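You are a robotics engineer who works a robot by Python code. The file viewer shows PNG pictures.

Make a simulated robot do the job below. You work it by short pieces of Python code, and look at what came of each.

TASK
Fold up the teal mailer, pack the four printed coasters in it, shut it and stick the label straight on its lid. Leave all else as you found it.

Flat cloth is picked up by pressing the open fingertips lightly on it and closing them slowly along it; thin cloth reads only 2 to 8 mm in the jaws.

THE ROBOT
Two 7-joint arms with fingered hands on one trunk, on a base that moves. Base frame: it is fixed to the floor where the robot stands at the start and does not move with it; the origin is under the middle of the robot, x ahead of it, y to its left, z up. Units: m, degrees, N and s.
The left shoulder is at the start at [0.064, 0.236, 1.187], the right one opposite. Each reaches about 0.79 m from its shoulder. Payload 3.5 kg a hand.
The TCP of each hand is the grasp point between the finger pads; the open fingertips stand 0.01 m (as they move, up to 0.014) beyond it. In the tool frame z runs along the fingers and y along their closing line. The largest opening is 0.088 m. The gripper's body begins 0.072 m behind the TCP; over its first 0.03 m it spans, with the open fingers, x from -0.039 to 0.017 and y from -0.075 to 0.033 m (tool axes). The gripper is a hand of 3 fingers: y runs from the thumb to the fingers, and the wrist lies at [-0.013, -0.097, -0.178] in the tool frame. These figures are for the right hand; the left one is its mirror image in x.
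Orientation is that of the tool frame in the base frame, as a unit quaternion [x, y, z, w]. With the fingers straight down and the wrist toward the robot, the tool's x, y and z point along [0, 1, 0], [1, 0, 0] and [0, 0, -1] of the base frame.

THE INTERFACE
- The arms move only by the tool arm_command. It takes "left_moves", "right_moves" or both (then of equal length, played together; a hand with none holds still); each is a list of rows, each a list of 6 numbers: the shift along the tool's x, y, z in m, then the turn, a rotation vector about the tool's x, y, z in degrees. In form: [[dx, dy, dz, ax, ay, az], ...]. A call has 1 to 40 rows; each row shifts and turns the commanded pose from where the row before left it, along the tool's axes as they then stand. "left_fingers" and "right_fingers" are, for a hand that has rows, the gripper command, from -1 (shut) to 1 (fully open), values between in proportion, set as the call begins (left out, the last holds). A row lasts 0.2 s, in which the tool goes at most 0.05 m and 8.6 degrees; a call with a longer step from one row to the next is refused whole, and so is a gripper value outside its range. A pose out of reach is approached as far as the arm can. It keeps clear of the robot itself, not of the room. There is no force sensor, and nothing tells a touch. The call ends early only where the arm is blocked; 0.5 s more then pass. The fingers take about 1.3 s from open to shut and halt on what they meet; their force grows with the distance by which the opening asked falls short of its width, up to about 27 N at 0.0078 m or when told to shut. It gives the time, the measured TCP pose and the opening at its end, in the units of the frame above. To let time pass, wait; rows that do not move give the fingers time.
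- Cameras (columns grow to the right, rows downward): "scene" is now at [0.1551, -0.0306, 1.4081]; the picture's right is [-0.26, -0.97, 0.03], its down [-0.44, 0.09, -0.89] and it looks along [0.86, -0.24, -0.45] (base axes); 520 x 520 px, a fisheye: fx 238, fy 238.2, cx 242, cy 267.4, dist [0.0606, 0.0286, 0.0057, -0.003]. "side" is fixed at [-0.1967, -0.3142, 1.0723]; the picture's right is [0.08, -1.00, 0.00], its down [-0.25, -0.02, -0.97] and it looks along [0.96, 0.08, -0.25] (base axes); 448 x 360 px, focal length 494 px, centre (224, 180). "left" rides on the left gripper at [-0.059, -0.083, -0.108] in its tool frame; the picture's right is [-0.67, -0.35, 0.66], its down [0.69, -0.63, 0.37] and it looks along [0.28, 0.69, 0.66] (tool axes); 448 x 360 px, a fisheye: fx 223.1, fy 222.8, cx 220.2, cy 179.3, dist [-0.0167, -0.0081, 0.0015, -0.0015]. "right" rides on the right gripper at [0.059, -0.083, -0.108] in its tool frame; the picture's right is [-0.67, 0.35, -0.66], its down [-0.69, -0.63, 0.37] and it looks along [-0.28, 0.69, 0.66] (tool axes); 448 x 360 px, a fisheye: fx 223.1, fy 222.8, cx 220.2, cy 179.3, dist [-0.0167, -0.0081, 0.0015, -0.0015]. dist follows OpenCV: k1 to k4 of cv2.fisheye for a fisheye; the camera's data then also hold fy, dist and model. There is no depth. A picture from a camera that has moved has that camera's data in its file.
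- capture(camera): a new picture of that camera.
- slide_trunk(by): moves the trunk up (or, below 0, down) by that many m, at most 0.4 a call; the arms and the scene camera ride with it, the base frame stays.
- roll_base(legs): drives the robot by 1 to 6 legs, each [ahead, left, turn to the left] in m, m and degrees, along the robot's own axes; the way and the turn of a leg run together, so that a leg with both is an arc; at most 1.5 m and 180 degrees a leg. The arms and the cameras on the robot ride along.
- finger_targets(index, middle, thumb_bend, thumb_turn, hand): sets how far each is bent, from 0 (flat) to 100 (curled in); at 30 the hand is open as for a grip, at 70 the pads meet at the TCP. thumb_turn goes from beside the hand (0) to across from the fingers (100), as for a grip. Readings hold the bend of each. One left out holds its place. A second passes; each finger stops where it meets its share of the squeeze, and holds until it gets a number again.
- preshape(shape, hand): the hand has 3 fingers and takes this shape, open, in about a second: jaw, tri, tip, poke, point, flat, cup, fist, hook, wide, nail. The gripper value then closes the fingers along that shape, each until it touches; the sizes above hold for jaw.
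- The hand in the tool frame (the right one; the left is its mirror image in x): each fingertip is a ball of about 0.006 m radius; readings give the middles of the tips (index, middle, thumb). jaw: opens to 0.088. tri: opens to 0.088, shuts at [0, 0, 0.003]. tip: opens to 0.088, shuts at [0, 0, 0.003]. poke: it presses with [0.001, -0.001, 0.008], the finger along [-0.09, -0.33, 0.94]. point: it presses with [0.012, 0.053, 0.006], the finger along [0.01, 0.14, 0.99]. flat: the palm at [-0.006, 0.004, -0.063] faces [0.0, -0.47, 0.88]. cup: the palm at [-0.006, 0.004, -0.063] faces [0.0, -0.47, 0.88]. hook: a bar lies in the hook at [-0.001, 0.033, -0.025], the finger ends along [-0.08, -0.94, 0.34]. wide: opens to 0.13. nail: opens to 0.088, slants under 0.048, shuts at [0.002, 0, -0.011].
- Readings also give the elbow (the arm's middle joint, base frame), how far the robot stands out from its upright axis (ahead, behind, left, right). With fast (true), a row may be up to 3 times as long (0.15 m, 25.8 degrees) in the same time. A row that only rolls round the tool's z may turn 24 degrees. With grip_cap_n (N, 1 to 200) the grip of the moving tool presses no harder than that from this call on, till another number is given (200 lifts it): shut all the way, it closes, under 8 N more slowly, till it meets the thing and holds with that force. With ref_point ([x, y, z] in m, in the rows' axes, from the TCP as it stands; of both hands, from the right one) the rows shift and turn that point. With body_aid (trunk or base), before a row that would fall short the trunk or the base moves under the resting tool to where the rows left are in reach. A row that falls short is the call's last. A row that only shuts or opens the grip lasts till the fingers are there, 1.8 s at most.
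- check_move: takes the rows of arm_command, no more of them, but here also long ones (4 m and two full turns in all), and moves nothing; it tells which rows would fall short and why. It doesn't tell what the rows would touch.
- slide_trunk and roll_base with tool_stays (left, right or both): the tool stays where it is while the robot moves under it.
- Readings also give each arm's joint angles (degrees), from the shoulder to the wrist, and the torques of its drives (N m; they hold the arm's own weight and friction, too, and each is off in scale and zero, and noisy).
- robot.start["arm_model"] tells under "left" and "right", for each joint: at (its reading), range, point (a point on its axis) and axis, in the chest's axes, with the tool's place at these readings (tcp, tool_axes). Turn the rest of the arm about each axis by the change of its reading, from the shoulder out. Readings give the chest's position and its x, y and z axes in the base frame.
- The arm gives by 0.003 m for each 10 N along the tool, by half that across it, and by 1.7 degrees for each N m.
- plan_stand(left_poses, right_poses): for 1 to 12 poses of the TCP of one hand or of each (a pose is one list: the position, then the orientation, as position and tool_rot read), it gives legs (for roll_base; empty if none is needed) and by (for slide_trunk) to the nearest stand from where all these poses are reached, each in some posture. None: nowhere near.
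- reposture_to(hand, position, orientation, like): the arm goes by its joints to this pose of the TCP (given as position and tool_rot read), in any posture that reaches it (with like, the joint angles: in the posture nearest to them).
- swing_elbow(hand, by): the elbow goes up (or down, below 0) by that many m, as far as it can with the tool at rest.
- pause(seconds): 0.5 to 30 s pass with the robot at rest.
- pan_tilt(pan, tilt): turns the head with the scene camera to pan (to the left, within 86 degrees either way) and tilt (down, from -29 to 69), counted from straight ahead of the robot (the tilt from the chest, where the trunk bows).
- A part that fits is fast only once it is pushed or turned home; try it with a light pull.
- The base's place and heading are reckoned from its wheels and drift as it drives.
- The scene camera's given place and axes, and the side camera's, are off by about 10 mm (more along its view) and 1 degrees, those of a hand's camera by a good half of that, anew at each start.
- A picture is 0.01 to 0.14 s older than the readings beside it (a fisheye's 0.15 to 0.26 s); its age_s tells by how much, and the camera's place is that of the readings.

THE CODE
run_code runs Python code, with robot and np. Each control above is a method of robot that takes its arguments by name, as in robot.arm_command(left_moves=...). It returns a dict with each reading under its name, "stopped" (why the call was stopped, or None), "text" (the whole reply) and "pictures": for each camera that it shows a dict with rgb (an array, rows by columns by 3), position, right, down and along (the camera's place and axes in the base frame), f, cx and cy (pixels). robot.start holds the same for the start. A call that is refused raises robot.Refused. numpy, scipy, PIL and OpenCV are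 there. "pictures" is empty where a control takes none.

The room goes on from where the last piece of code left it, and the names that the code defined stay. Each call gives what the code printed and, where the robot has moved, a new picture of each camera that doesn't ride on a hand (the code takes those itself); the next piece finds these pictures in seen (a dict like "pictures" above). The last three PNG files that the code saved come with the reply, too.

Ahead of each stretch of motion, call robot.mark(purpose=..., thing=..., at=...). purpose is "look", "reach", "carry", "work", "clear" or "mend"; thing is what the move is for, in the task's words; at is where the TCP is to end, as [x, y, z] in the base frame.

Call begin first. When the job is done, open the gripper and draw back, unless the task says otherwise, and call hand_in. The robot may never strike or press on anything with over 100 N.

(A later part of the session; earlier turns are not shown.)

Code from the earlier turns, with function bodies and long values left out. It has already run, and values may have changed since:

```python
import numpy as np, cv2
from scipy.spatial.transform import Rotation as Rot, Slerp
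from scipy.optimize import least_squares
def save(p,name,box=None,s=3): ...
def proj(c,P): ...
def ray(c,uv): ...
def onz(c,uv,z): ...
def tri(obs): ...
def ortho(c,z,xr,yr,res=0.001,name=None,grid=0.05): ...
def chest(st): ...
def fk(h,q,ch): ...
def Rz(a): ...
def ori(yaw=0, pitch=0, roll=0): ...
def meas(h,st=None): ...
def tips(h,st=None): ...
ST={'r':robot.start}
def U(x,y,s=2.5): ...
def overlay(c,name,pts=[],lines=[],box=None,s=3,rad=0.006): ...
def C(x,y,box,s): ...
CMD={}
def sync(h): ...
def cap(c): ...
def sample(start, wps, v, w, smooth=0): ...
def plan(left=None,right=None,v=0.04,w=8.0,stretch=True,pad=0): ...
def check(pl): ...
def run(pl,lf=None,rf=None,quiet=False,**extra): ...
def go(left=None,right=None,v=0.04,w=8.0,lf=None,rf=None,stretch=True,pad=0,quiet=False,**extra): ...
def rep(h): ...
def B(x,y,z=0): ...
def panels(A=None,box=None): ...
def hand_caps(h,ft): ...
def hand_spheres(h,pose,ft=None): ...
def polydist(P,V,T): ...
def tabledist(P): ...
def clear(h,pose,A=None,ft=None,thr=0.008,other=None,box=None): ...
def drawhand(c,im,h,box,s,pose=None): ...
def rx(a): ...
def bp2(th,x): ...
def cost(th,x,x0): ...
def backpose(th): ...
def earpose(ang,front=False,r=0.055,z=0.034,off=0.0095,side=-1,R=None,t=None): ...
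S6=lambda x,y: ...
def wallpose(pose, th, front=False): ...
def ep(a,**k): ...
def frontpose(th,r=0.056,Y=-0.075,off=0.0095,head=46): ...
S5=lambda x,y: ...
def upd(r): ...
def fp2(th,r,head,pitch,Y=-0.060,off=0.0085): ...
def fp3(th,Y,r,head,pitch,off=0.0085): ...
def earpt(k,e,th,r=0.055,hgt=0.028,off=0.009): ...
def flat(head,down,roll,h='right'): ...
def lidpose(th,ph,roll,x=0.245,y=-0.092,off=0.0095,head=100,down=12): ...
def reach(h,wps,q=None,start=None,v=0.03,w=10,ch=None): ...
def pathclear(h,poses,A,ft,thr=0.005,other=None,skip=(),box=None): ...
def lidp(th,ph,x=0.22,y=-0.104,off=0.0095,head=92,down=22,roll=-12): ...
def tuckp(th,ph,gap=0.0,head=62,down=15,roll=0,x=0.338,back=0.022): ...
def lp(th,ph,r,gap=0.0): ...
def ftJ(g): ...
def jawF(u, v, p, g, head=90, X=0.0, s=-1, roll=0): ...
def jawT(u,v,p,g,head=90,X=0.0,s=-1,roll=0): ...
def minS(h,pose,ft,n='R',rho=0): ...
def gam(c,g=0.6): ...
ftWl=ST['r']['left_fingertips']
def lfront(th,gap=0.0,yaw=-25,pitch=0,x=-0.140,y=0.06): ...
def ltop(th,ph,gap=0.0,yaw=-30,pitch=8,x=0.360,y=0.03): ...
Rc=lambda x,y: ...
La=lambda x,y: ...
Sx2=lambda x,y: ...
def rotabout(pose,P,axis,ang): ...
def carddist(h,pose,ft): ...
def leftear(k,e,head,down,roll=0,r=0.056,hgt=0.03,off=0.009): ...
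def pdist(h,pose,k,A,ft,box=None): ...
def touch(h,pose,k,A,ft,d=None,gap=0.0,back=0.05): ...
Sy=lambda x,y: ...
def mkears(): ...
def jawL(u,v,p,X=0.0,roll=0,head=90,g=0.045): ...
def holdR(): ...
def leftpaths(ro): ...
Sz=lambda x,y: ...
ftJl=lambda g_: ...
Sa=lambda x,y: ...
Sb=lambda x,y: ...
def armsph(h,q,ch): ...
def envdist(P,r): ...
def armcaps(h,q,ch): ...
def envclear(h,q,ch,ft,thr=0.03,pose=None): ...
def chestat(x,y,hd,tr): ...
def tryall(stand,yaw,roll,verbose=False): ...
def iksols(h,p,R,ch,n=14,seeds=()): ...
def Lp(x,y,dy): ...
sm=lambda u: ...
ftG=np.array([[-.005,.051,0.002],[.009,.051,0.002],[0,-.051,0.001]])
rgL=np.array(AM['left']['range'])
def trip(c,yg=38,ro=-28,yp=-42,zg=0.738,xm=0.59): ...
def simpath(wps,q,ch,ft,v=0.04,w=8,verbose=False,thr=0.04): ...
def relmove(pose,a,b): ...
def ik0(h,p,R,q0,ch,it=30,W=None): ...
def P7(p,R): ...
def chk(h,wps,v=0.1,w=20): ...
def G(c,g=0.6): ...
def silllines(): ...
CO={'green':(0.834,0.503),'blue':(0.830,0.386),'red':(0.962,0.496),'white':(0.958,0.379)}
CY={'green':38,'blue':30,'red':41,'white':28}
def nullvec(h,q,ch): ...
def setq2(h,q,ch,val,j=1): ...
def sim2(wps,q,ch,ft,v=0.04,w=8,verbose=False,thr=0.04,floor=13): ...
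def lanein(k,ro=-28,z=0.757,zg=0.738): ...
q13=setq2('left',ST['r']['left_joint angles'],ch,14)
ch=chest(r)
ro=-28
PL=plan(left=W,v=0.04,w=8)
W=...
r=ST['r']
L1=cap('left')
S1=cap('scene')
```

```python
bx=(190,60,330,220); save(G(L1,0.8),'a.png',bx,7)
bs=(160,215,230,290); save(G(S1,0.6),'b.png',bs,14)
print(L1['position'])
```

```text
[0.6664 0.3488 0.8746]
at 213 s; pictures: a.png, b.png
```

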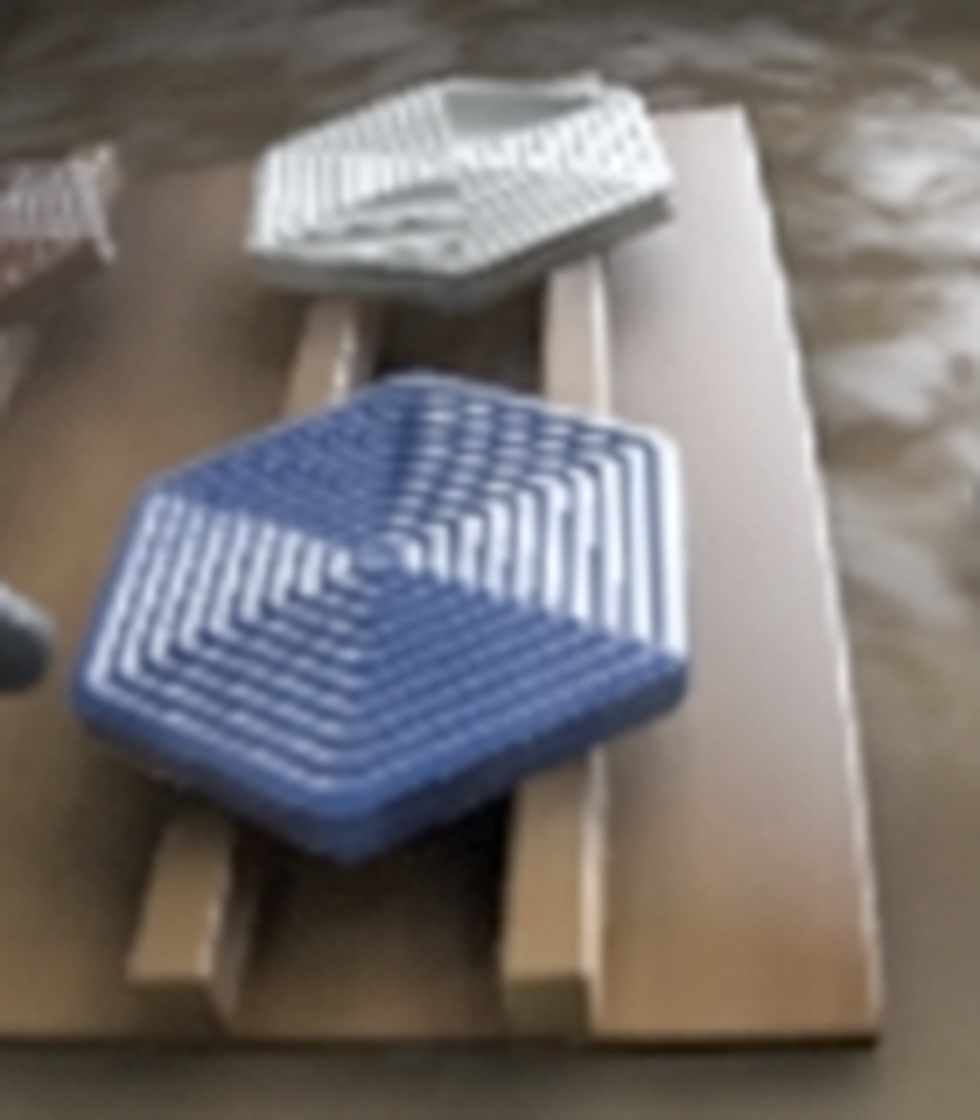

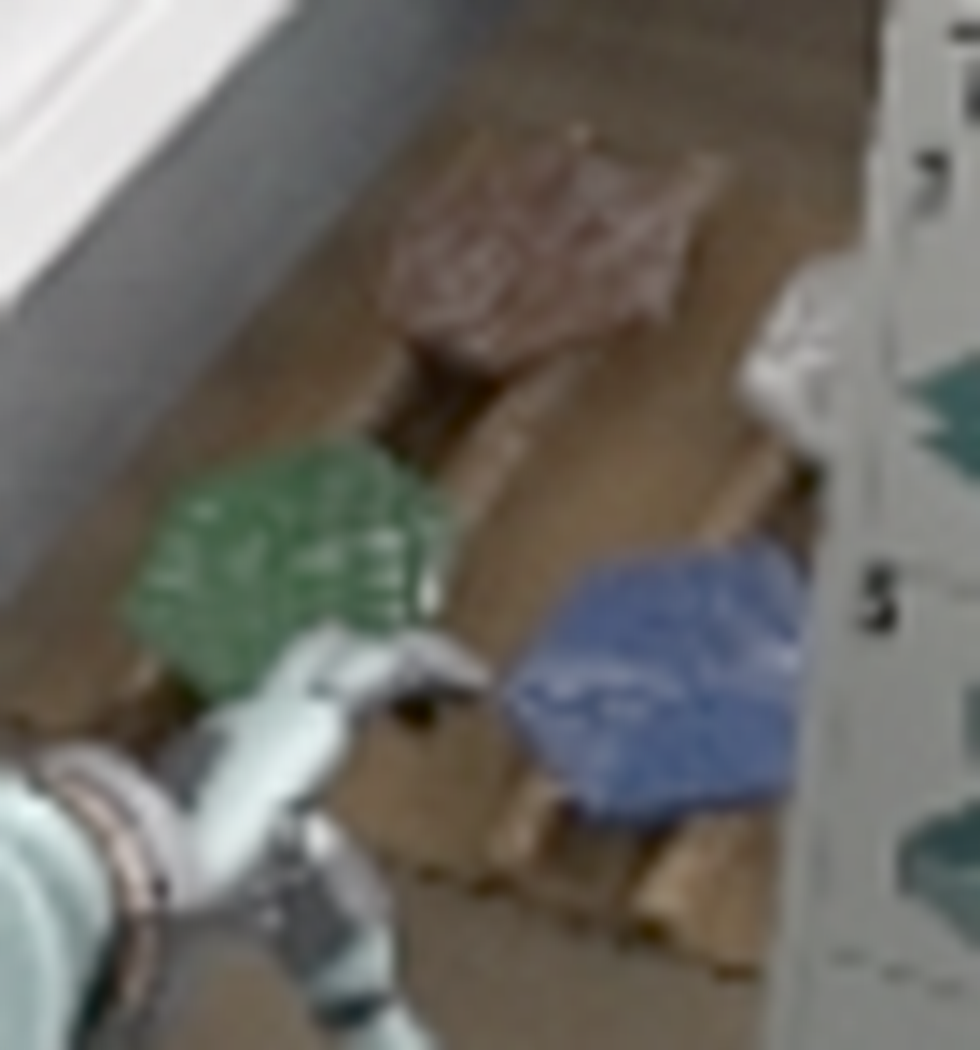

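```python
Lc=lambda x,y: C(x,y,bx,7); Sc=lambda x,y: C(x,y,bs,14)
for n,a,b in [('far',Lc(418,371),Sc(772,540)),('farL',Lc(140,487),Sc(597,562)),('nearL',Lc(72,685),Sc(500,692)),('nearbot',Lc(350,862),Sc(615,830)),('rail R end top',Lc(545,975),Sc(658,908)),('rail L end top',Lc(170,975),Sc(508,858))]:
    print(n,tri([(L1,a),(S1,b)]))
def vert(c,a,b,z0):
    # a: lower point known at z0; height of b straight above it
    P=onz(c,a,z0); d=ray(c,b); t=np.linalg.norm((P-c['position'])[:2])/np.linalg.norm(d[:2]); return P,(c['position']+d*t)[2]
print('board',vert(L1,Lc(882,1046),Lc(884,1033),0.7192))
print('rail',vert(L1,Lc(592,1028),Lc(586,975),0.7222))
for zt in (0.738,0.741,0.744):
    V=np.array([onz(L1,Lc(*u),zt) for u in [(418,371),(140,487),(72,685),(340,812),(692,655),(678,432)]]); c=V.mean(0); print(zt,c,np.linalg.norm(V-c,axis=1),np.degrees(np.arctan2(*(V-c)[:,1::-1].T)).round())
    print(vert(L1,Lc(340,812),Lc(350,862),zt)[1], vert(L1,Lc(692,655),Lc(688,705),zt)[1])
    V=np.array([onz(L1,Lc(*u),zt) for u in [(450,80),(262,150),(247,245),(462,275),(675,182),(635,90)]]); c=V.mean(0); print(' white',c,np.linalg.norm(V-c,axis=1),np.degrees(np.arctan2(*(V-c)[:,1::-1].T)).round())
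for u in [(505,975),(586,975),(548,265),(592,255),(132,975),(210,975),(308,303),(352,303)]: print(onz(L1,Lc(*u),0.7335))
```

```text
far (array([0.8779, 0.3842, 0.7456]), [0.0009422305092191168, 0.000942230509219405])
farL (array([0.8622, 0.4286, 0.7404]), [6.113797642388475e-05, 6.113797642386019e-05])
nearL (array([0.8089, 0.4265, 0.7476]), [0.0007935726789977168, 0.0007935726789976726])
nearbot (array([0.7938, 0.3918, 0.7255]), [3.311928350743978e-05, 3.3119283507548485e-05])
rail R end top (array([0.7682, 0.3654, 0.7354]), [0.0008271452625078321, 0.0008271452625079999])
rail L end top (array([0.7778, 0.4138, 0.7246]), [0.0001452769015111034, 0.0001452769015110877])
board (array([0.7656, 0.3267, 0.7192]), np.float64(0.7219435684440054))
rail (array([0.7686, 0.361 , 0.7222]), np.float64(0.732827736765174))
0.738 [0.8403 0.3878 0.738 ] [0.0488 0.0492 0.0484 0.0492 0.0496 0.0494] [  -3.   59.  116.  177. -123.  -62.]
0.7288133394030684 0.7291452560421107
 white [0.9731 0.381  0.738 ] [0.0491 0.0506 0.049  0.0521 0.0502 0.0494] [   2.   62.  121. -177. -117.  -56.]
0.741 [0.8365 0.387  0.741 ] [0.0477 0.0481 0.0474 0.0481 0.0485 0.0483] [  -3.   59.  116.  177. -123.  -62.]
0.7320150906355576 0.7323397179456534
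 white [0.9663 0.3803 0.741 ] [0.048  0.0495 0.0479 0.051  0.0491 0.0484] [   2.   62.  121. -177. -117.  -56.]
0.744 [0.8327 0.3861 0.744 ] [0.0467 0.047  0.0463 0.047  0.0474 0.0472] [  -3.   59.  116.  177. -123.  -62.]
0.7352168418680469 0.7355341798491963
 white [0.9596 0.3796 0.744 ] [0.0469 0.0484 0.0468 0.0498 0.048  0.0473] [   2.   62.  121. -177. -117.  -56.]
[0.7688 0.3699 0.7335]
[0.7682 0.3608 0.7335]
[0.9292 0.363  0.7335]
[0.9312 0.3545 0.7335]
[0.7713 0.4148 0.7335]
[0.7708 0.4048 0.7335]
[0.9268 0.4091 0.7335]
[0.9242 0.4003 0.7335]
at 213 s; pictures: none, as the robot has not moved
```

```python
CO['blue']=(0.8352,0.3867); CY['blue']=27; CO['white']=(0.964,0.380); CY['white']=33
ro=-25
def gpose(k,z=0.7385,off=0.006):
    a=np.radians(CY[k]); return (np.r_[np.array(CO[k])+off*np.array([-np.sin(a),np.cos(a)]),z],ori(CY[k],0,ro))
g=gpose('blue')
W=[(g[0]+[-0.012,0,0.0165],g[1]),(g[0]+[0,0,0.011],g[1],0.015),(g[0],g[1],0.012)]
e,mg,wo,Q=sim2([CMD['left']]+W,ST['r']['left_joint angles'],chest(ST['r']),ftWl); print(e,mg,wo)
go(left=W,v=0.03,lf=0.82); print(tips('left'),ST['r']['left_elbow'])
L2=cap('left')
overlay(G(L2,0.8),'a.png',tips('left'),[],None,2.5)
```

```text
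0.0 37 {'sill:wrist': 17, 'card:cam': 24}
left t=214.6 p [0.8335 0.3906 0.7377] err mm [ 1.  -1.4 -0.8] rot [ 0.  -0.2  0. ] gap 0.1188 bend [19.0, 20.0, 0.0, 100.0] q [18, 23, 20, 82, 44, -65, 43]
[[0.8902 0.4192 0.7461]
 [0.8863 0.4302 0.7397]
 [0.7747 0.364  0.744 ]] [0.4207, 0.3725, 0.8779]
at 215 s; pictures: scene, side, a.png
```

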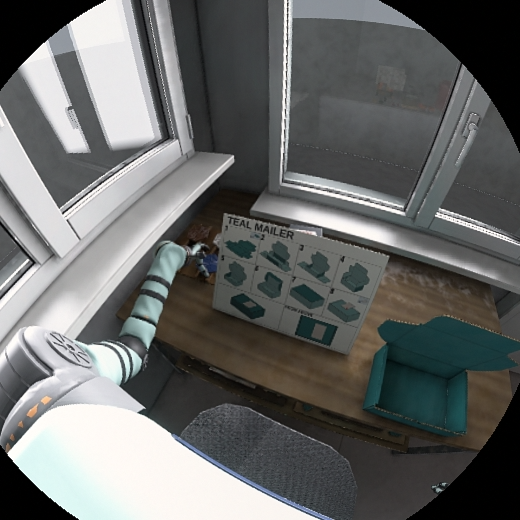

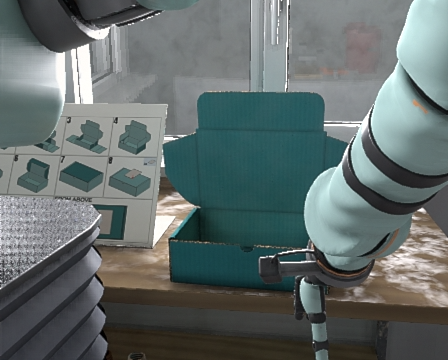

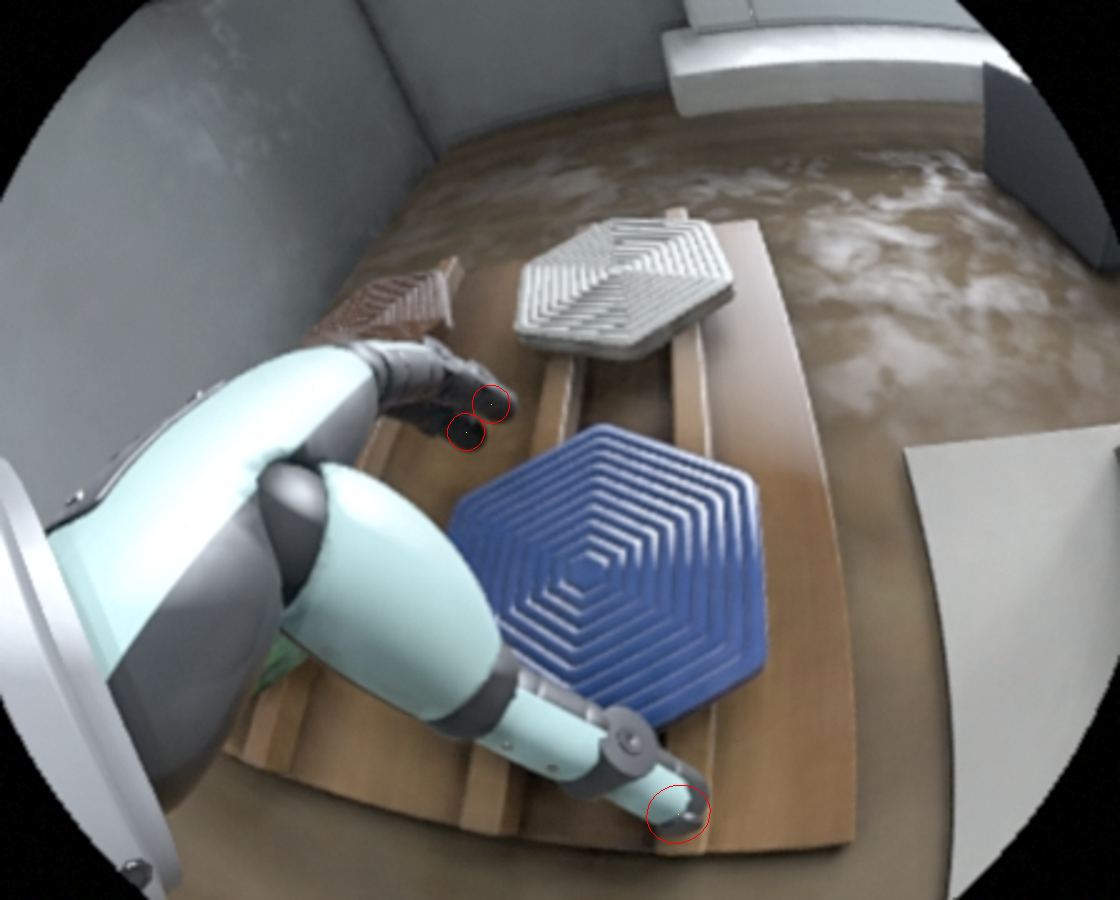

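```python
for n,a,b in [('centre',Lc(378,555),U(585,572)),('far',Lc(418,371),U(603,423)),('farR',Lc(678,432),U(755,476)),('nearR',Lc(692,655),U(768,664)),('farL',Lc(140,487),U(457,498)),('railR',Lc(586,975),U(706,852)),('board',Lc(884,1033),U(855,842)),('wcentre',Lc(455,168),U(618,272)),('wnear',Lc(462,275),U(632,345)),('wnearbot',Lc(462,308),U(632,362))]:
    print(n,tri([(L1,a),(L2,b)]))
ortho(G(L2),0.742,(0.74,1.06),(0.30,0.58),0.0003,'b.png',0.02);
```

```text
centre (array([0.8289, 0.3858, 0.7468]), [0.0005807091060186502, 0.0005807091060185478])
far (array([0.8733, 0.3825, 0.7476]), [0.00025563926223184, 0.00025563926223188806])
farR (array([0.8485, 0.3444, 0.7482]), [1.3012118195491396e-05, 1.3012118195548853e-05])
nearR (array([0.8035, 0.3463, 0.7474]), [4.853065655575079e-05, 4.8530656555810374e-05])
farL (array([0.8575, 0.4262, 0.7432]), [0.0005636260811073925, 0.0005636260811074832])
railR (array([0.7664, 0.3598, 0.7359]), [0.000752564768950556, 0.0007525647689502587])
board (array([0.7645, 0.3268, 0.7238]), [0.0001321885578836707, 0.00013218855788368992])
wcentre (array([0.9494, 0.3784, 0.747 ]), [0.00017030437791414806, 0.00017030437791413212])
wnear (array([0.9077, 0.3756, 0.7449]), [0.0013047617091865753, 0.0013047617091866148])
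wnearbot (array([0.9063, 0.3768, 0.7391]), [0.0011570834866323606, 0.0011570834866324587])
at 215 s; pictures: b.png
```

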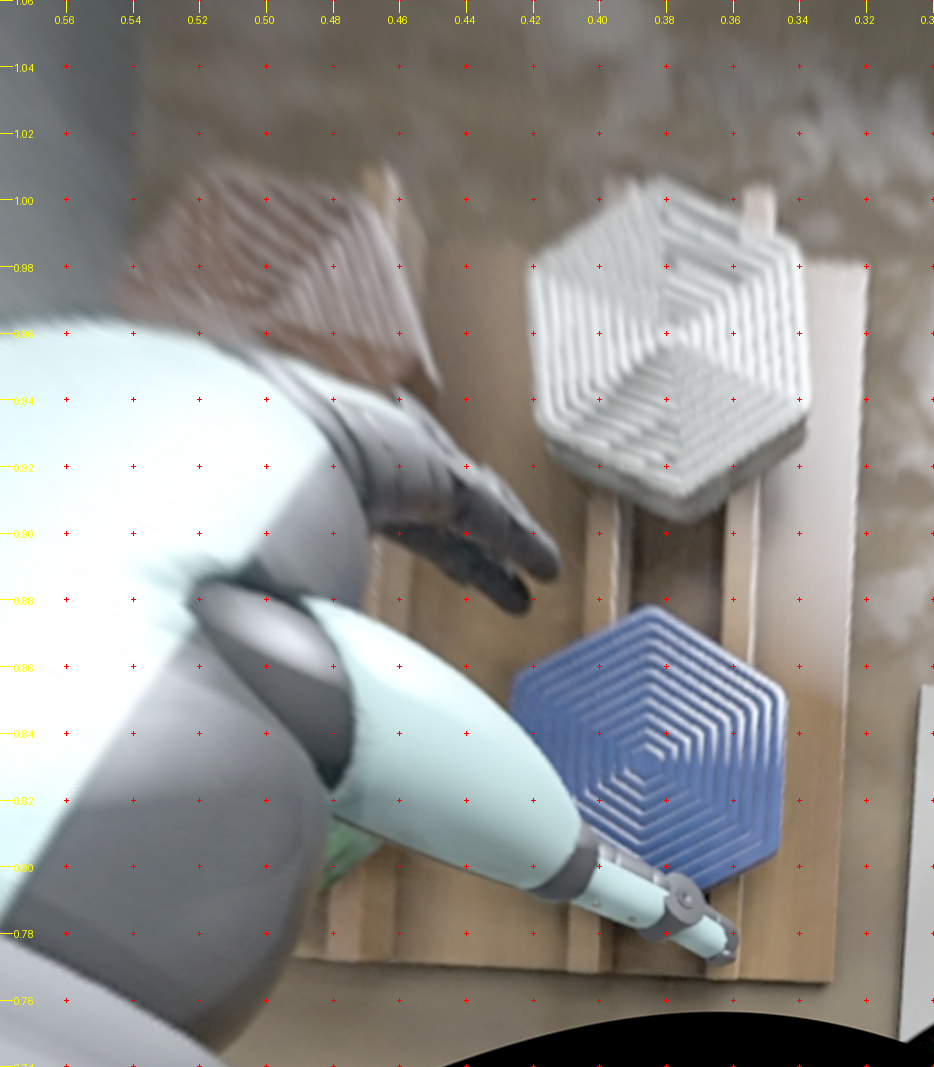

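```python
CO['blue']=(0.830,0.386); CO['white']=(0.953,0.3785); CY['blue']=27
p,R=CMD['left']; g=(p+[-0.004,0.0005,0.0042],R)
run({'left':[g,g,g,g,g]},lf=-1,grip_cap_n=10); print(tips('left'),ST['r']['left_fingertips'])
L3=cap('left'); overlay(G(L3,0.8),'a.png',tips('left'),[],None,2.5)
```

```text
left t=216.0 p [0.8304 0.3925 0.7432] err mm [ 1.9 -0.   0.5] rot [ 0.  -0.2  0. ] gap 0.0874 bend [34.0, 33.0, 38.0, 97.0] q [18, 23, 20, 83, 45, -66, 44]
[[0.8737 0.4087 0.7421]
 [0.8683 0.4193 0.7374]
 [0.7823 0.3672 0.7437]] [[-0.0042, 0.0459, 0.0033], [0.0086, 0.0459, 0.0026], [-0.0009, -0.0543, -0.0003]]
at 216 s; pictures: scene, side, a.png
```

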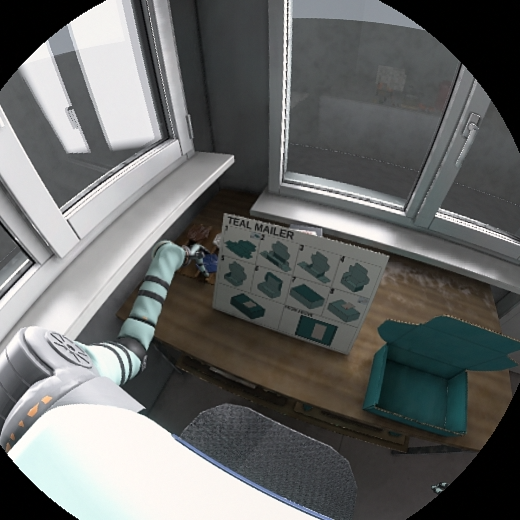

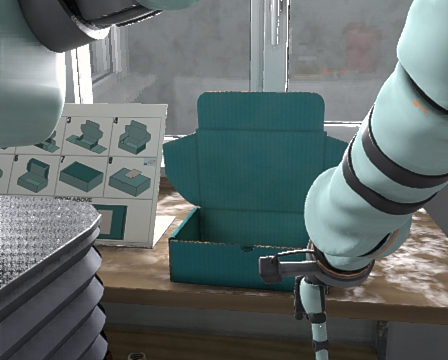

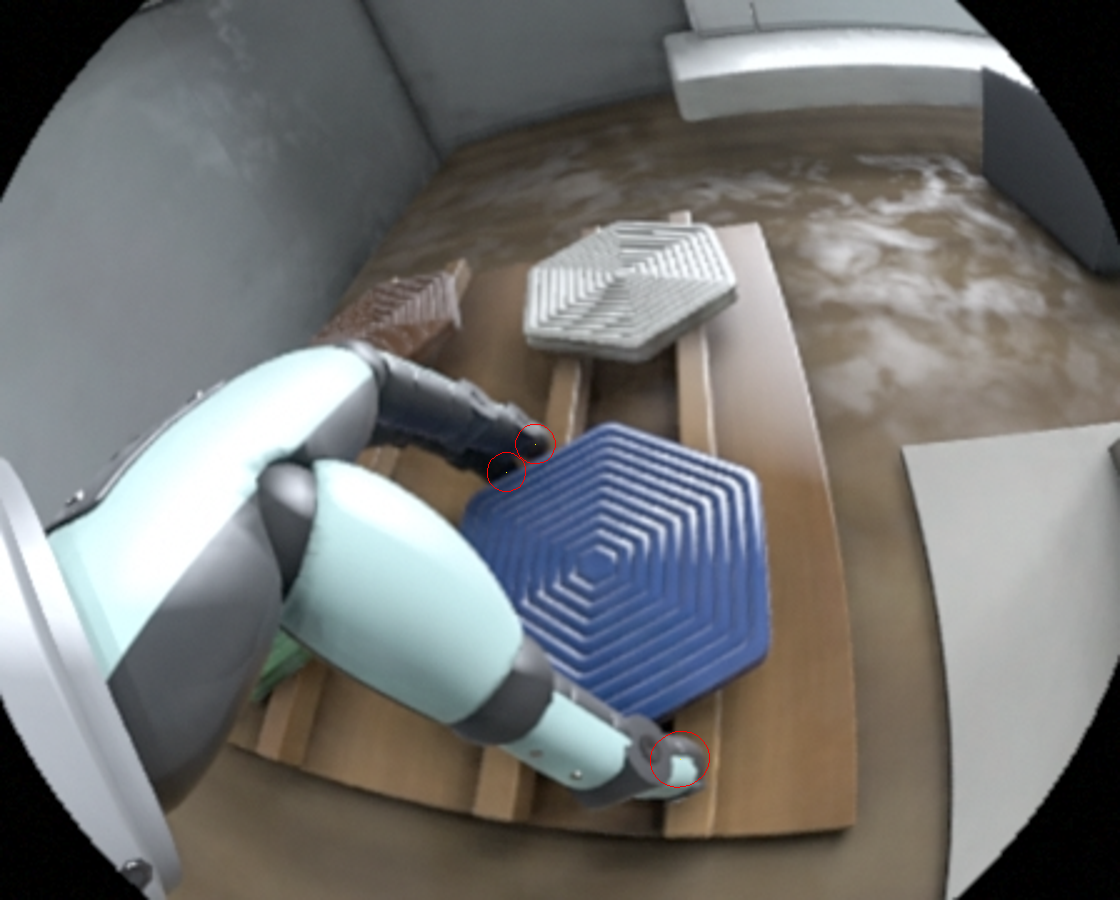

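```python
robot.mark(purpose='carry',thing='blue printed coaster',at=B(0,0,0.015).tolist())
p,R=CMD['left']
go(left=[(p+[-0.003,0,0.009],R)],v=0.005); print(tips('left'),ST['r']['left_fingertips'])
L4=cap('left'); overlay(G(L4,0.8),'a.png',tips('left'),[],None,2.5)
```

```text
left t=216.9 p [0.8253 0.3915 0.7506] err mm [-0.2 -1.  -1.1] rot [ 0.  -0.2  0. ] gap 0.0758 bend [37.0, 37.0, 34.0, 98.0] q [17, 23, 20, 86, 45, -68, 45]
[[0.8658 0.4053 0.7493]
 [0.8603 0.4173 0.7444]
 [0.7832 0.3687 0.7481]] [[-0.0049, 0.0424, 0.0039], [0.0091, 0.0429, 0.0027], [-0.0001, -0.0479, 0.0026]]
at 217 s; pictures: scene, side, a.png
```

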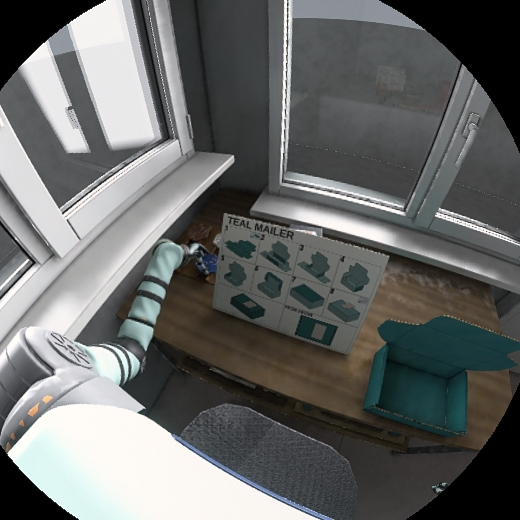

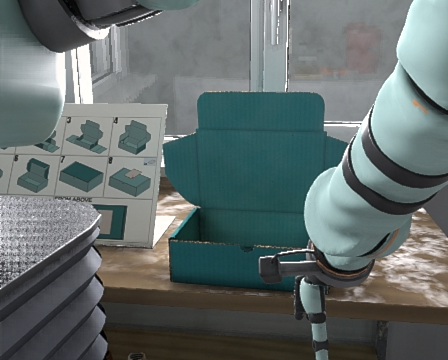

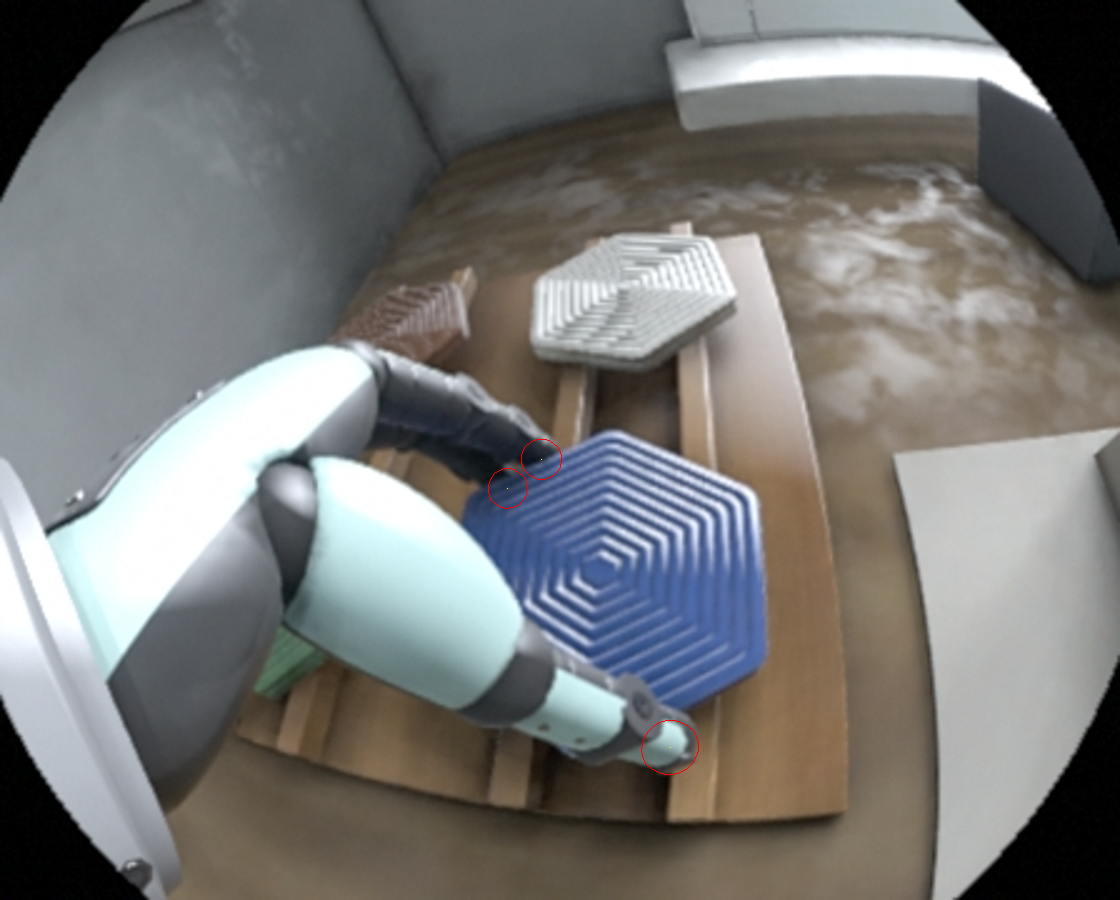

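```python
def fithex(c,obs,x0,rad=0.046,tilt=True):
    # obs: (index of vertex or None for the centre, uv)
    def pts(x):
        R=Rot.from_rotvec([x[4],x[5],0]).as_matrix()@Rz(x[3])
        return np.array([x[:3]+(R@[rad*np.cos(np.radians(60*i)),rad*np.sin(np.radians(60*i)),0] if i is not None else 0) for i,_ in obs])
    f=lambda x: np.r_[(proj(c,pts(x))-np.array([u for _,u in obs])).ravel(),(3 if tilt else 1e3)*x[4:]]
    s=least_squares(f,np.r_[x0,0,0]); return s.x[:3],s.x[3],np.degrees(s.x[4:]),np.abs(s.fun).max()
print(fithex(L2,[(None,U(585,572)),(0,U(603,423)),(-1,U(755,476)),(-2,U(768,664)),(1,U(457,498))],[0.83,0.386,0.746,0]))
hx=fithex(L4,[(None,U(600,572)),(0,U(615,429)),(-1,U(755,489)),(-2,U(768,664)),(1,U(470,497))],[0.83,0.386,0.75,0]); print(hx, meas('left')[0])
def carrypath(k,zc=0.753,yp=-40,zp=0.733,tgt=(0.0,0.012)):
    c=np.array(CO[k]); yg=CY[k]
    return [(np.array([0.74,max(c[1]-0.06,0.39),zc]),ori(yg-3,0,ro)),(np.array([0.675,0.368,zc]),ori(22,0,ro)),(np.array([0.625,0.31,zc+0.004]),ori(8,0,ro)),(np.array([0.61,0.22,0.775]),ori(-14,0,ro)),
            (np.array([0.60,0.05,0.82]),ori(yp+3,0,ro)),(np.array([0.595,-0.11,0.83]),ori(yp,0,ro)),(B(tgt[0],tgt[1]+0.035,0.108),ori(yp,0,ro)),(B(tgt[0],tgt[1],0.075),ori(yp,0,ro)),(np.r_[B(*tgt)[:2],zp+0.015],ori(yp,0,ro),0.03),(np.r_[B(*tgt)[:2],zp],ori(yp,0,ro),0.012)]
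def coastclear(poses):
    a=np.radians(np.arange(0,360,15)); ring=np.stack([0.05*np.cos(a),0.05*np.sin(a),0*a],1); out=[]
    V,T=panels()
    for p,R in poses:
        P=np.r_[ring+p+[0,0,-0.005],ring+p+[0,0,0.005],ring*0.5+p+[0,0,-0.005]]; d=envdist(P,np.zeros(len(P)))
        o={k:round(v.min()*1e3) for k,v in d.items() if k!='table' and v.min()<0.03}
        for k in ('SL','iL','tL','F','Bk','lid','dL'):
            dd=polydist(P,V[k],T[k]).min()
            if dd<0.025: o[k]=round(dd*1e3)
        out.append(o)
    return out
W=carrypath('blue'); PL=plan(left=W,v=0.04,w=7); print(len(PL['left'])); check(PL)
e,mg,wo,Q=sim2([CMD['left']]+W,ST['r']['left_joint angles'],chest(ST['r']),ftG,verbose=True)
for p,o in zip(PL['left'],coastclear(PL['left'])): 
    c=clear('left',p,None,None,0.02)
    if o or c: print(p[0].round(3),o,c)
```

```text
(array([0.829 , 0.385 , 0.7466]), np.float64(-3.107134190564146), array([0.4214, 0.6589]), np.float64(0.5489228524666032))
(array([0.8265, 0.3858, 0.7497]), np.float64(-3.1229183086738086), array([ 4.9446, -1.43  ]), np.float64(1.1623611962842233)) [0.8253 0.3915 0.7506]
26
every row is in reach
left fingertips at the last pose, as now bent (base frame): [[0.619, -0.328, 0.731], [0.628, -0.318, 0.726], [0.554, -0.266, 0.731]]
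0 [0.825 0.393 0.752] [ 17  23  20  85  45 -69  45] el [0.42 0.38 0.88] 0.0 {'card:cam': 30, 'sill:wrist': 19}
1 [0.786 0.391 0.752] [ 10  22  21  94  48 -71  45] el [0.38 0.38 0.87] 0.0 {'sill:wrist': 18}
2 [0.746 0.39  0.753] [  4  21  21 102  51 -72  45] el [0.34 0.39 0.87] 0.0 {'sill:wrist': 18}
3 [0.708 0.379 0.753] [ -3  19  21 109  52 -73  45] el [0.3  0.38 0.86] 0.0 {'sill:wrist': 18}
4 [0.672 0.365 0.753] [ -9  17  20 116  52 -73  44] el [0.27 0.38 0.86] 0.0 {'sill:wrist': 18}
5 [0.646 0.335 0.755] [-13  17  17 120  56 -73  39] el [0.25 0.38 0.87] 0.0 {'card:f': 27, 'sill:wrist': 21}
6 [0.624 0.304 0.758] [-16  18  14 124  59 -73  36] el [0.23 0.38 0.88] 0.0 {'card:f': 19, 'sill:wrist': 27}
7 [0.619 0.272 0.765] [-15  19  10 125  62 -76  34] el [0.24 0.39 0.88] 0.0 {'card:f': 23, 'sill:wrist': 34}
8 [0.613 0.239 0.771] [-12  21   6 126  65 -78  33] el [0.25 0.39 0.87] 0.0 {'card:f': 29, 'sill:up': 31}
9 [0.609 0.204 0.779] [ -9  22   1 127  66 -82  33] el [0.27 0.39 0.87] 0.0 {'card:f': 35, 'sill:up': 32}
10 [0.607 0.166 0.789] [ -5  21  -4 129  65 -86  36] el [0.29 0.38 0.86] 0.0 {'sill:up': 39}
11 [0.605 0.128 0.799] [ -1  20  -9 129  65 -90  39] el [0.31 0.37 0.86] 0.0 {}
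12 [0.602 0.089 0.81 ] [  4  18 -14 128  65 -94  42] el [0.34 0.35 0.85] 0.0 {}
13 [0.6   0.051 0.82 ] [ 10  16 -19 126  66 -97  44] el [0.37 0.34 0.85] 0.0 {}
14 [0.599 0.011 0.822] [ 14  13 -24 123  61 -97  48] el [0.39 0.31 0.85] 0.0 {}
15 [ 0.598 -0.028  0.825] [ 20  13 -31 120  57 -93  53] el [0.41 0.3  0.86] 0.0 {}
16 [ 0.596 -0.068  0.827] [ 27  13 -38 115  54 -89  60] el [0.45 0.29 0.87] 0.0 {}
17 [ 0.595 -0.107  0.83 ] [ 35  13 -46 110  53 -85  66] el [0.48 0.28 0.89] 0.0 {}
18 [ 0.595 -0.147  0.83 ] [ 38   7 -48 103  50 -84  67] el [0.49 0.24 0.89] 0.0 {}
19 [ 0.595 -0.187  0.83 ] [ 42   1 -49  95  47 -81  67] el [0.5 0.2 0.9] 0.0 {}
20 [ 0.595 -0.226  0.83 ] [ 46  -5 -49  86  44 -78  67] el [0.5  0.17 0.92] 0.0 {}
21 [ 0.595 -0.265  0.827] [ 50 -10 -50  75  42 -73  66] el [0.5  0.14 0.93] 0.0 {}
22 [ 0.592 -0.293  0.8  ] [ 53 -15 -51  63  38 -63  63] el [0.49 0.11 0.95] 0.0 {}
23 [ 0.592 -0.296  0.77 ] [ 53 -16 -53  56  37 -56  61] el [0.49 0.11 0.95] 0.0 {}
24 [ 0.592 -0.296  0.745] [ 53 -17 -54  51  36 -50  58] el [0.48 0.1  0.95] 0.0 {}
25 [ 0.592 -0.296  0.733] [ 53 -18 -55  47  35 -46  57] el [0.48 0.1  0.95] 0.0 {}
[0.71  0.38  0.753] {'card': 21} {}
[0.674 0.367 0.753] {'card': 14} {}
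[0.65  0.339 0.755] {'card': 7} {}
[0.625 0.311 0.757] {'card': 22} {}
[0.62  0.283 0.762] {'card': 28} {}
[ 0.595 -0.191  0.83 ] {} {'lid:f': 19, 'dL:f': 19}
[ 0.595 -0.23   0.83 ] {} {'lid:f': 15}
[ 0.595 -0.267  0.825] {} {'lid:f': 12}
[ 0.592 -0.295  0.798] {} {'lid:f': 17}
[ 0.592 -0.296  0.745] {} {'base:f': 10, 'base:th': 14, 'table:f': 13, 'table:th': 17}
[ 0.592 -0.296  0.733] {} {'base:f': -1, 'base:th': 2, 'Bk:f': 20, 'eFL:ring': 19, 'SL:ring': 20, 'tL:ring': 15, 'iL:ring': 15, 'table:f': 2, 'table:th': 5}
at 217 s; pictures: scene, side
```

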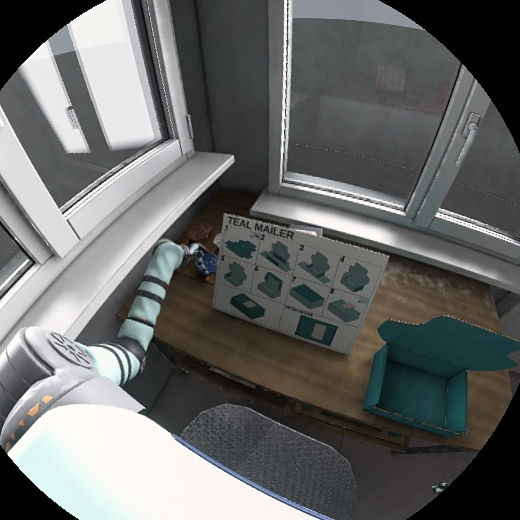

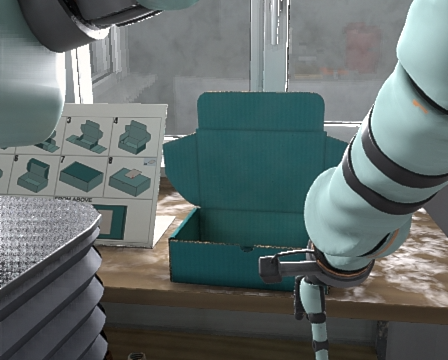

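```python
def carrypath(k,zc=0.755,yp=-40,tgt=(-0.003,0.012)):
    c=np.array(CO[k]); yg=CY[k]
    return [(np.array([0.74,max(c[1]-0.06,0.395),zc]),ori(yg-3,0,ro)),(np.array([0.665,0.378,zc]),ori(21,0,ro)),(np.array([0.615,0.322,zc+0.003]),ori(8,0,ro)),(np.array([0.607,0.22,0.775]),ori(-14,0,ro)),
            (np.array([0.60,0.05,0.82]),ori(yp+3,0,ro)),(np.array([0.59,-0.11,0.83]),ori(yp,0,ro)),(B(tgt[0]-0.008,tgt[1]+0.035,0.106),ori(yp,0,ro)),(B(tgt[0]-0.002,tgt[1],0.07),ori(yp,0,ro))]
W=carrypath('blue'); p,R=CMD['left']
go(left=[(p+[-0.012,0,0.005],R,0.015)]+W[:2],v=0.035,w=7); print(ST['r']['left_elbow'],ST['r']['left_fingertips'])
L5=cap('left'); overlay(G(L5,0.8),'a.png',tips('left'),[],None,2.5)
```

```text
left t=218.7 p [0.6662 0.3776 0.7536] err mm [ 1.2 -0.4 -1.4] rot [ 0.  -0.1 -0.2] gap 0.058 bend [46.0, 48.0, 40.0, 99.0] q [-10, 17, 23, 116, 55, -73, 41]
[0.2623, 0.3767, 0.8686] [[-0.0044, 0.0321, 0.0028], [0.0088, 0.0302, 0.0033], [-0.0001, -0.039, 0.0025]]
at 219 s; pictures: scene, side, a.png
```

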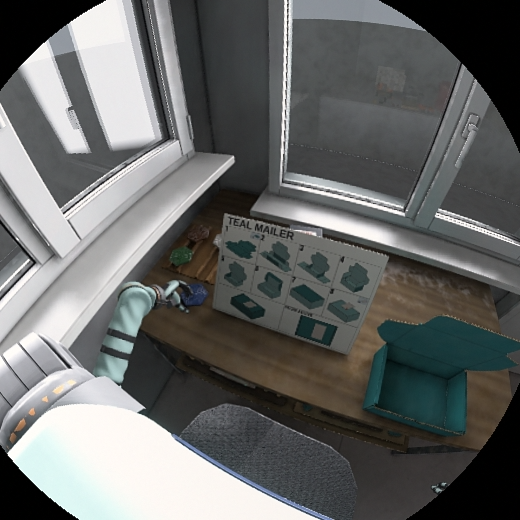

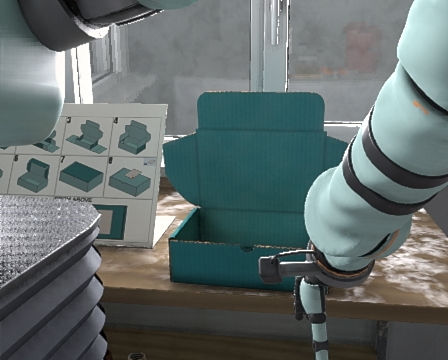

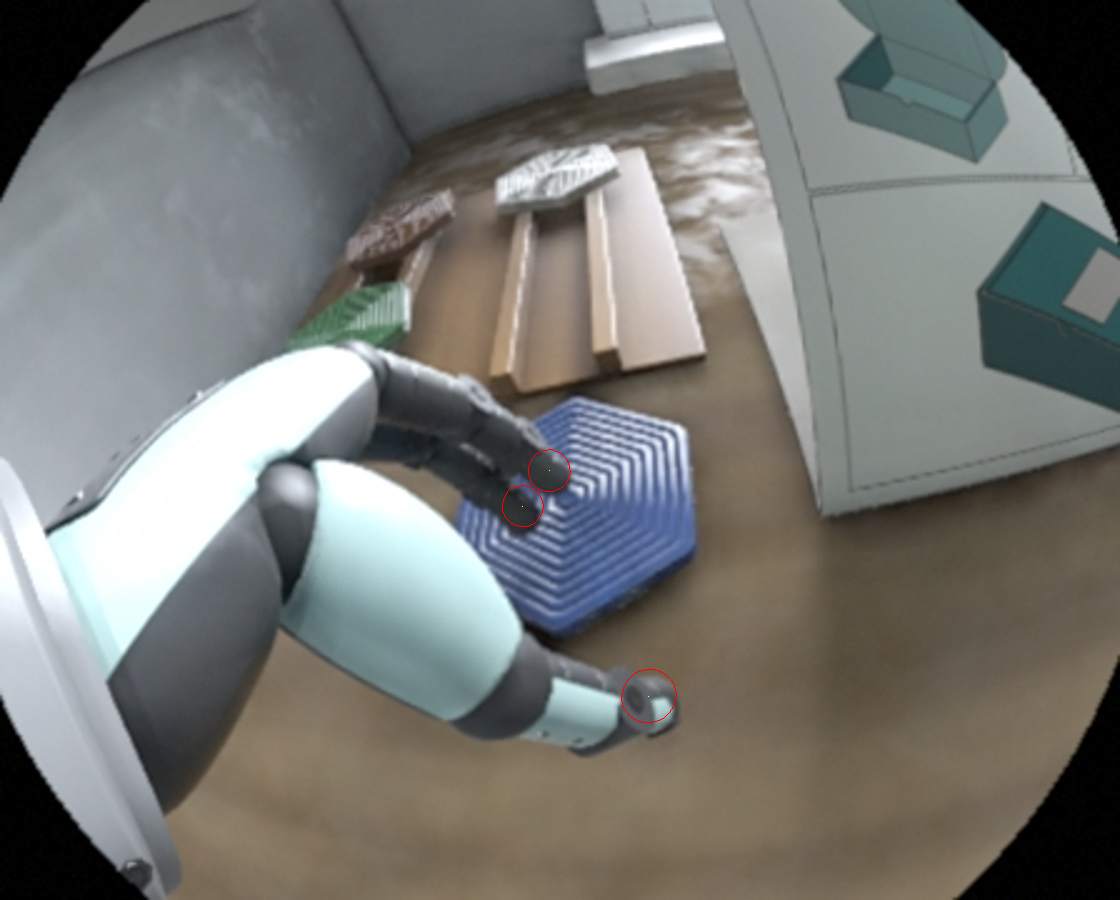

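```python
hx=fithex(L5,[(None,U(563,500)),(0,U(580,395)),(-1,U(688,428)),(-2,U(697,545)),(3,U(560,628)),(1,U(465,497))][:5],[0.70,0.385,0.73,-8]); print(hx)
ortho(G(L5),0.730,(0.62,0.90),(0.28,0.56),0.0003,'b.png',0.02)
for lean in (0,-10,-15):
  for yp in (-30,-45,-60):
    R=ori(yp,0,lean); print(lean,yp,end=' ')
    chk('left',[(np.array([0.61,0.22,0.775]),ori(-14,0,lean)),(np.array([0.59,-0.1,0.83]),R),(B(0,0.02,0.1),R),(B(0,0.015,0.008),R)])
```

```text
(array([0.7046, 0.3849, 0.7305]), np.float64(-5.822072885477699), array([0.9948, 0.4025]), np.float64(2.473458895844857))
0 -30 9 left hand would fall short: row 8, 9 (row 8: the arm would meet the robot's body; short by 0.018 m and 0.0 degrees; no clear posture reaches the last pose from here; it does with the base 0.0 m ahead and -0.1 to the left; it does with the tool turned by [-29.0, -8.0, 0.0] degrees about the base axes; with body_aid the robot looks for a place from which the rows are in reach)
0 -45 9 left hand would fall short: row 9 (row 9: the arm would meet the robot's body; short by 0.054 m and 0.0 degrees; the last pose is in reach with the trunk moved by -0.05 m; with body_aid the robot looks for a place from which the rows are in reach)
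0 -60 9 left hand would fall short: row 9 (row 9: the arm would meet the robot's body; short by 0.022 m and 0.0 degrees; the last pose is in reach with the trunk moved by -0.05 m; with body_aid the robot looks for a place from which the rows are in reach)
-10 -30 8 left hand would fall short: row 8 (row 8: the arm would meet the robot's body; short by 0.027 m and 0.0 degrees; the last pose is in reach with the trunk moved by -0.05 m; with body_aid the robot looks for a place from which the rows are in reach)
-10 -45 8 every row is in reach
-10 -60 8 every row is in reach
-15 -30 8 left hand would fall short: row 8 (row 8: the arm would meet the robot's body; short by 0.003 m and 0.0 degrees; the last pose is in reach with the trunk moved by -0.05 m; with body_aid the robot looks for a place from which the rows are in reach)
-15 -45 8 every row is in reach
-15 -60 8 every row is in reach
at 220 s; pictures: scene, side, b.png
```

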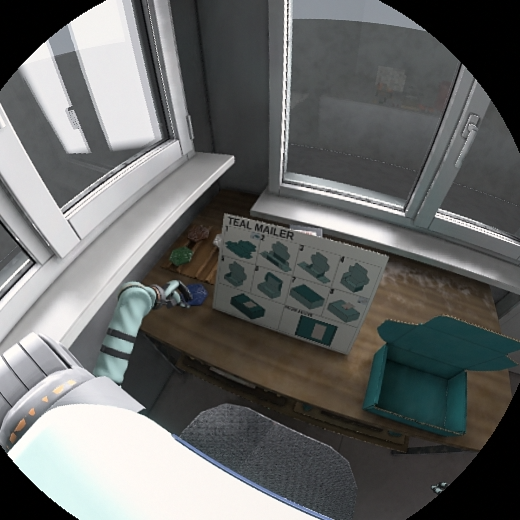

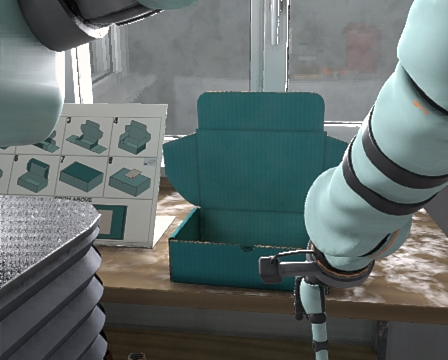

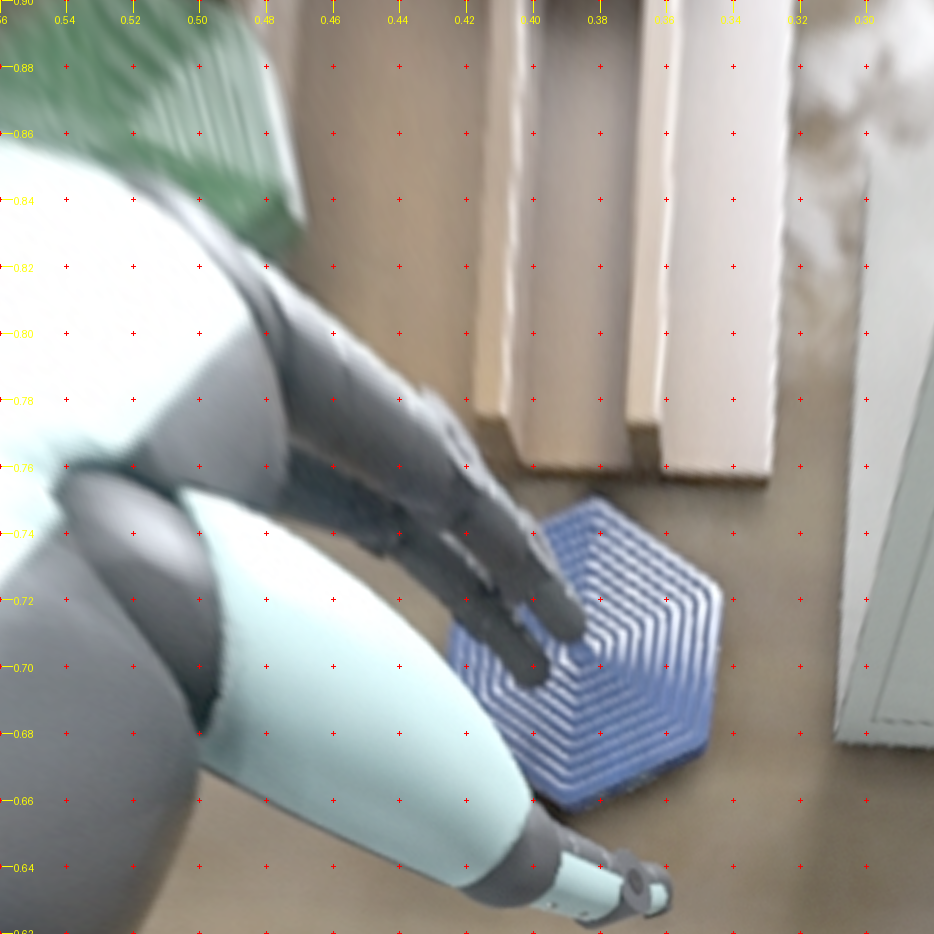

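```python
robot.mark(purpose='mend',thing='blue printed coaster',at=[0.705,0.383,0.731])
gw=lambda g: 2*g/0.13-1
R=ori(24,1.3,-10); c=np.array([0.7046,0.385,0])+Rz(24)@[0.001,-0.001,0]
W=[(np.array([0.685,0.38,0.752]),ori(22,0.5,-18),0.008),(c+[0,0,0.747],R,0.008),(c+[0,0,0.7315],R,0.008)]
e,mg,wo,Q=sim2([CMD['left']]+W,ST['r']['left_joint angles'],chest(ST['r']),ftG); print(e,mg,wo)
PL=plan(left=W,v=0.01,w=3); print(len(PL['left']))
run(PL,lf=gw(0.097)); print(tips('left'),ST['r']['left_fingertips'],ST['r']['left_elbow'])
L6=cap('left'); overlay(G(L6,0.8),'a.png',tips('left'),[],None,2.5)
```

```text
0.0 28 {'sill:wrist': 12}
8
left t=222.5 p [0.7049 0.3839 0.7312] err mm [-1.  -0.6 -0.3] rot [ 0.  -0.1 -0.1] gap 0.0972 bend [28.0, 27.0, 19.0, 97.0] q [-1, 16, 17, 110, 34, -78, 47]
[[0.7573 0.4013 0.7334]
 [0.7515 0.4152 0.7307]
 [0.6544 0.3618 0.7314]] [[-0.0054, 0.055, 0.0001], [0.0099, 0.0552, 0.0002], [0.0, -0.0551, -0.0016]] [0.3123, 0.3626, 0.8552]
at 223 s; pictures: scene, side, a.png
```

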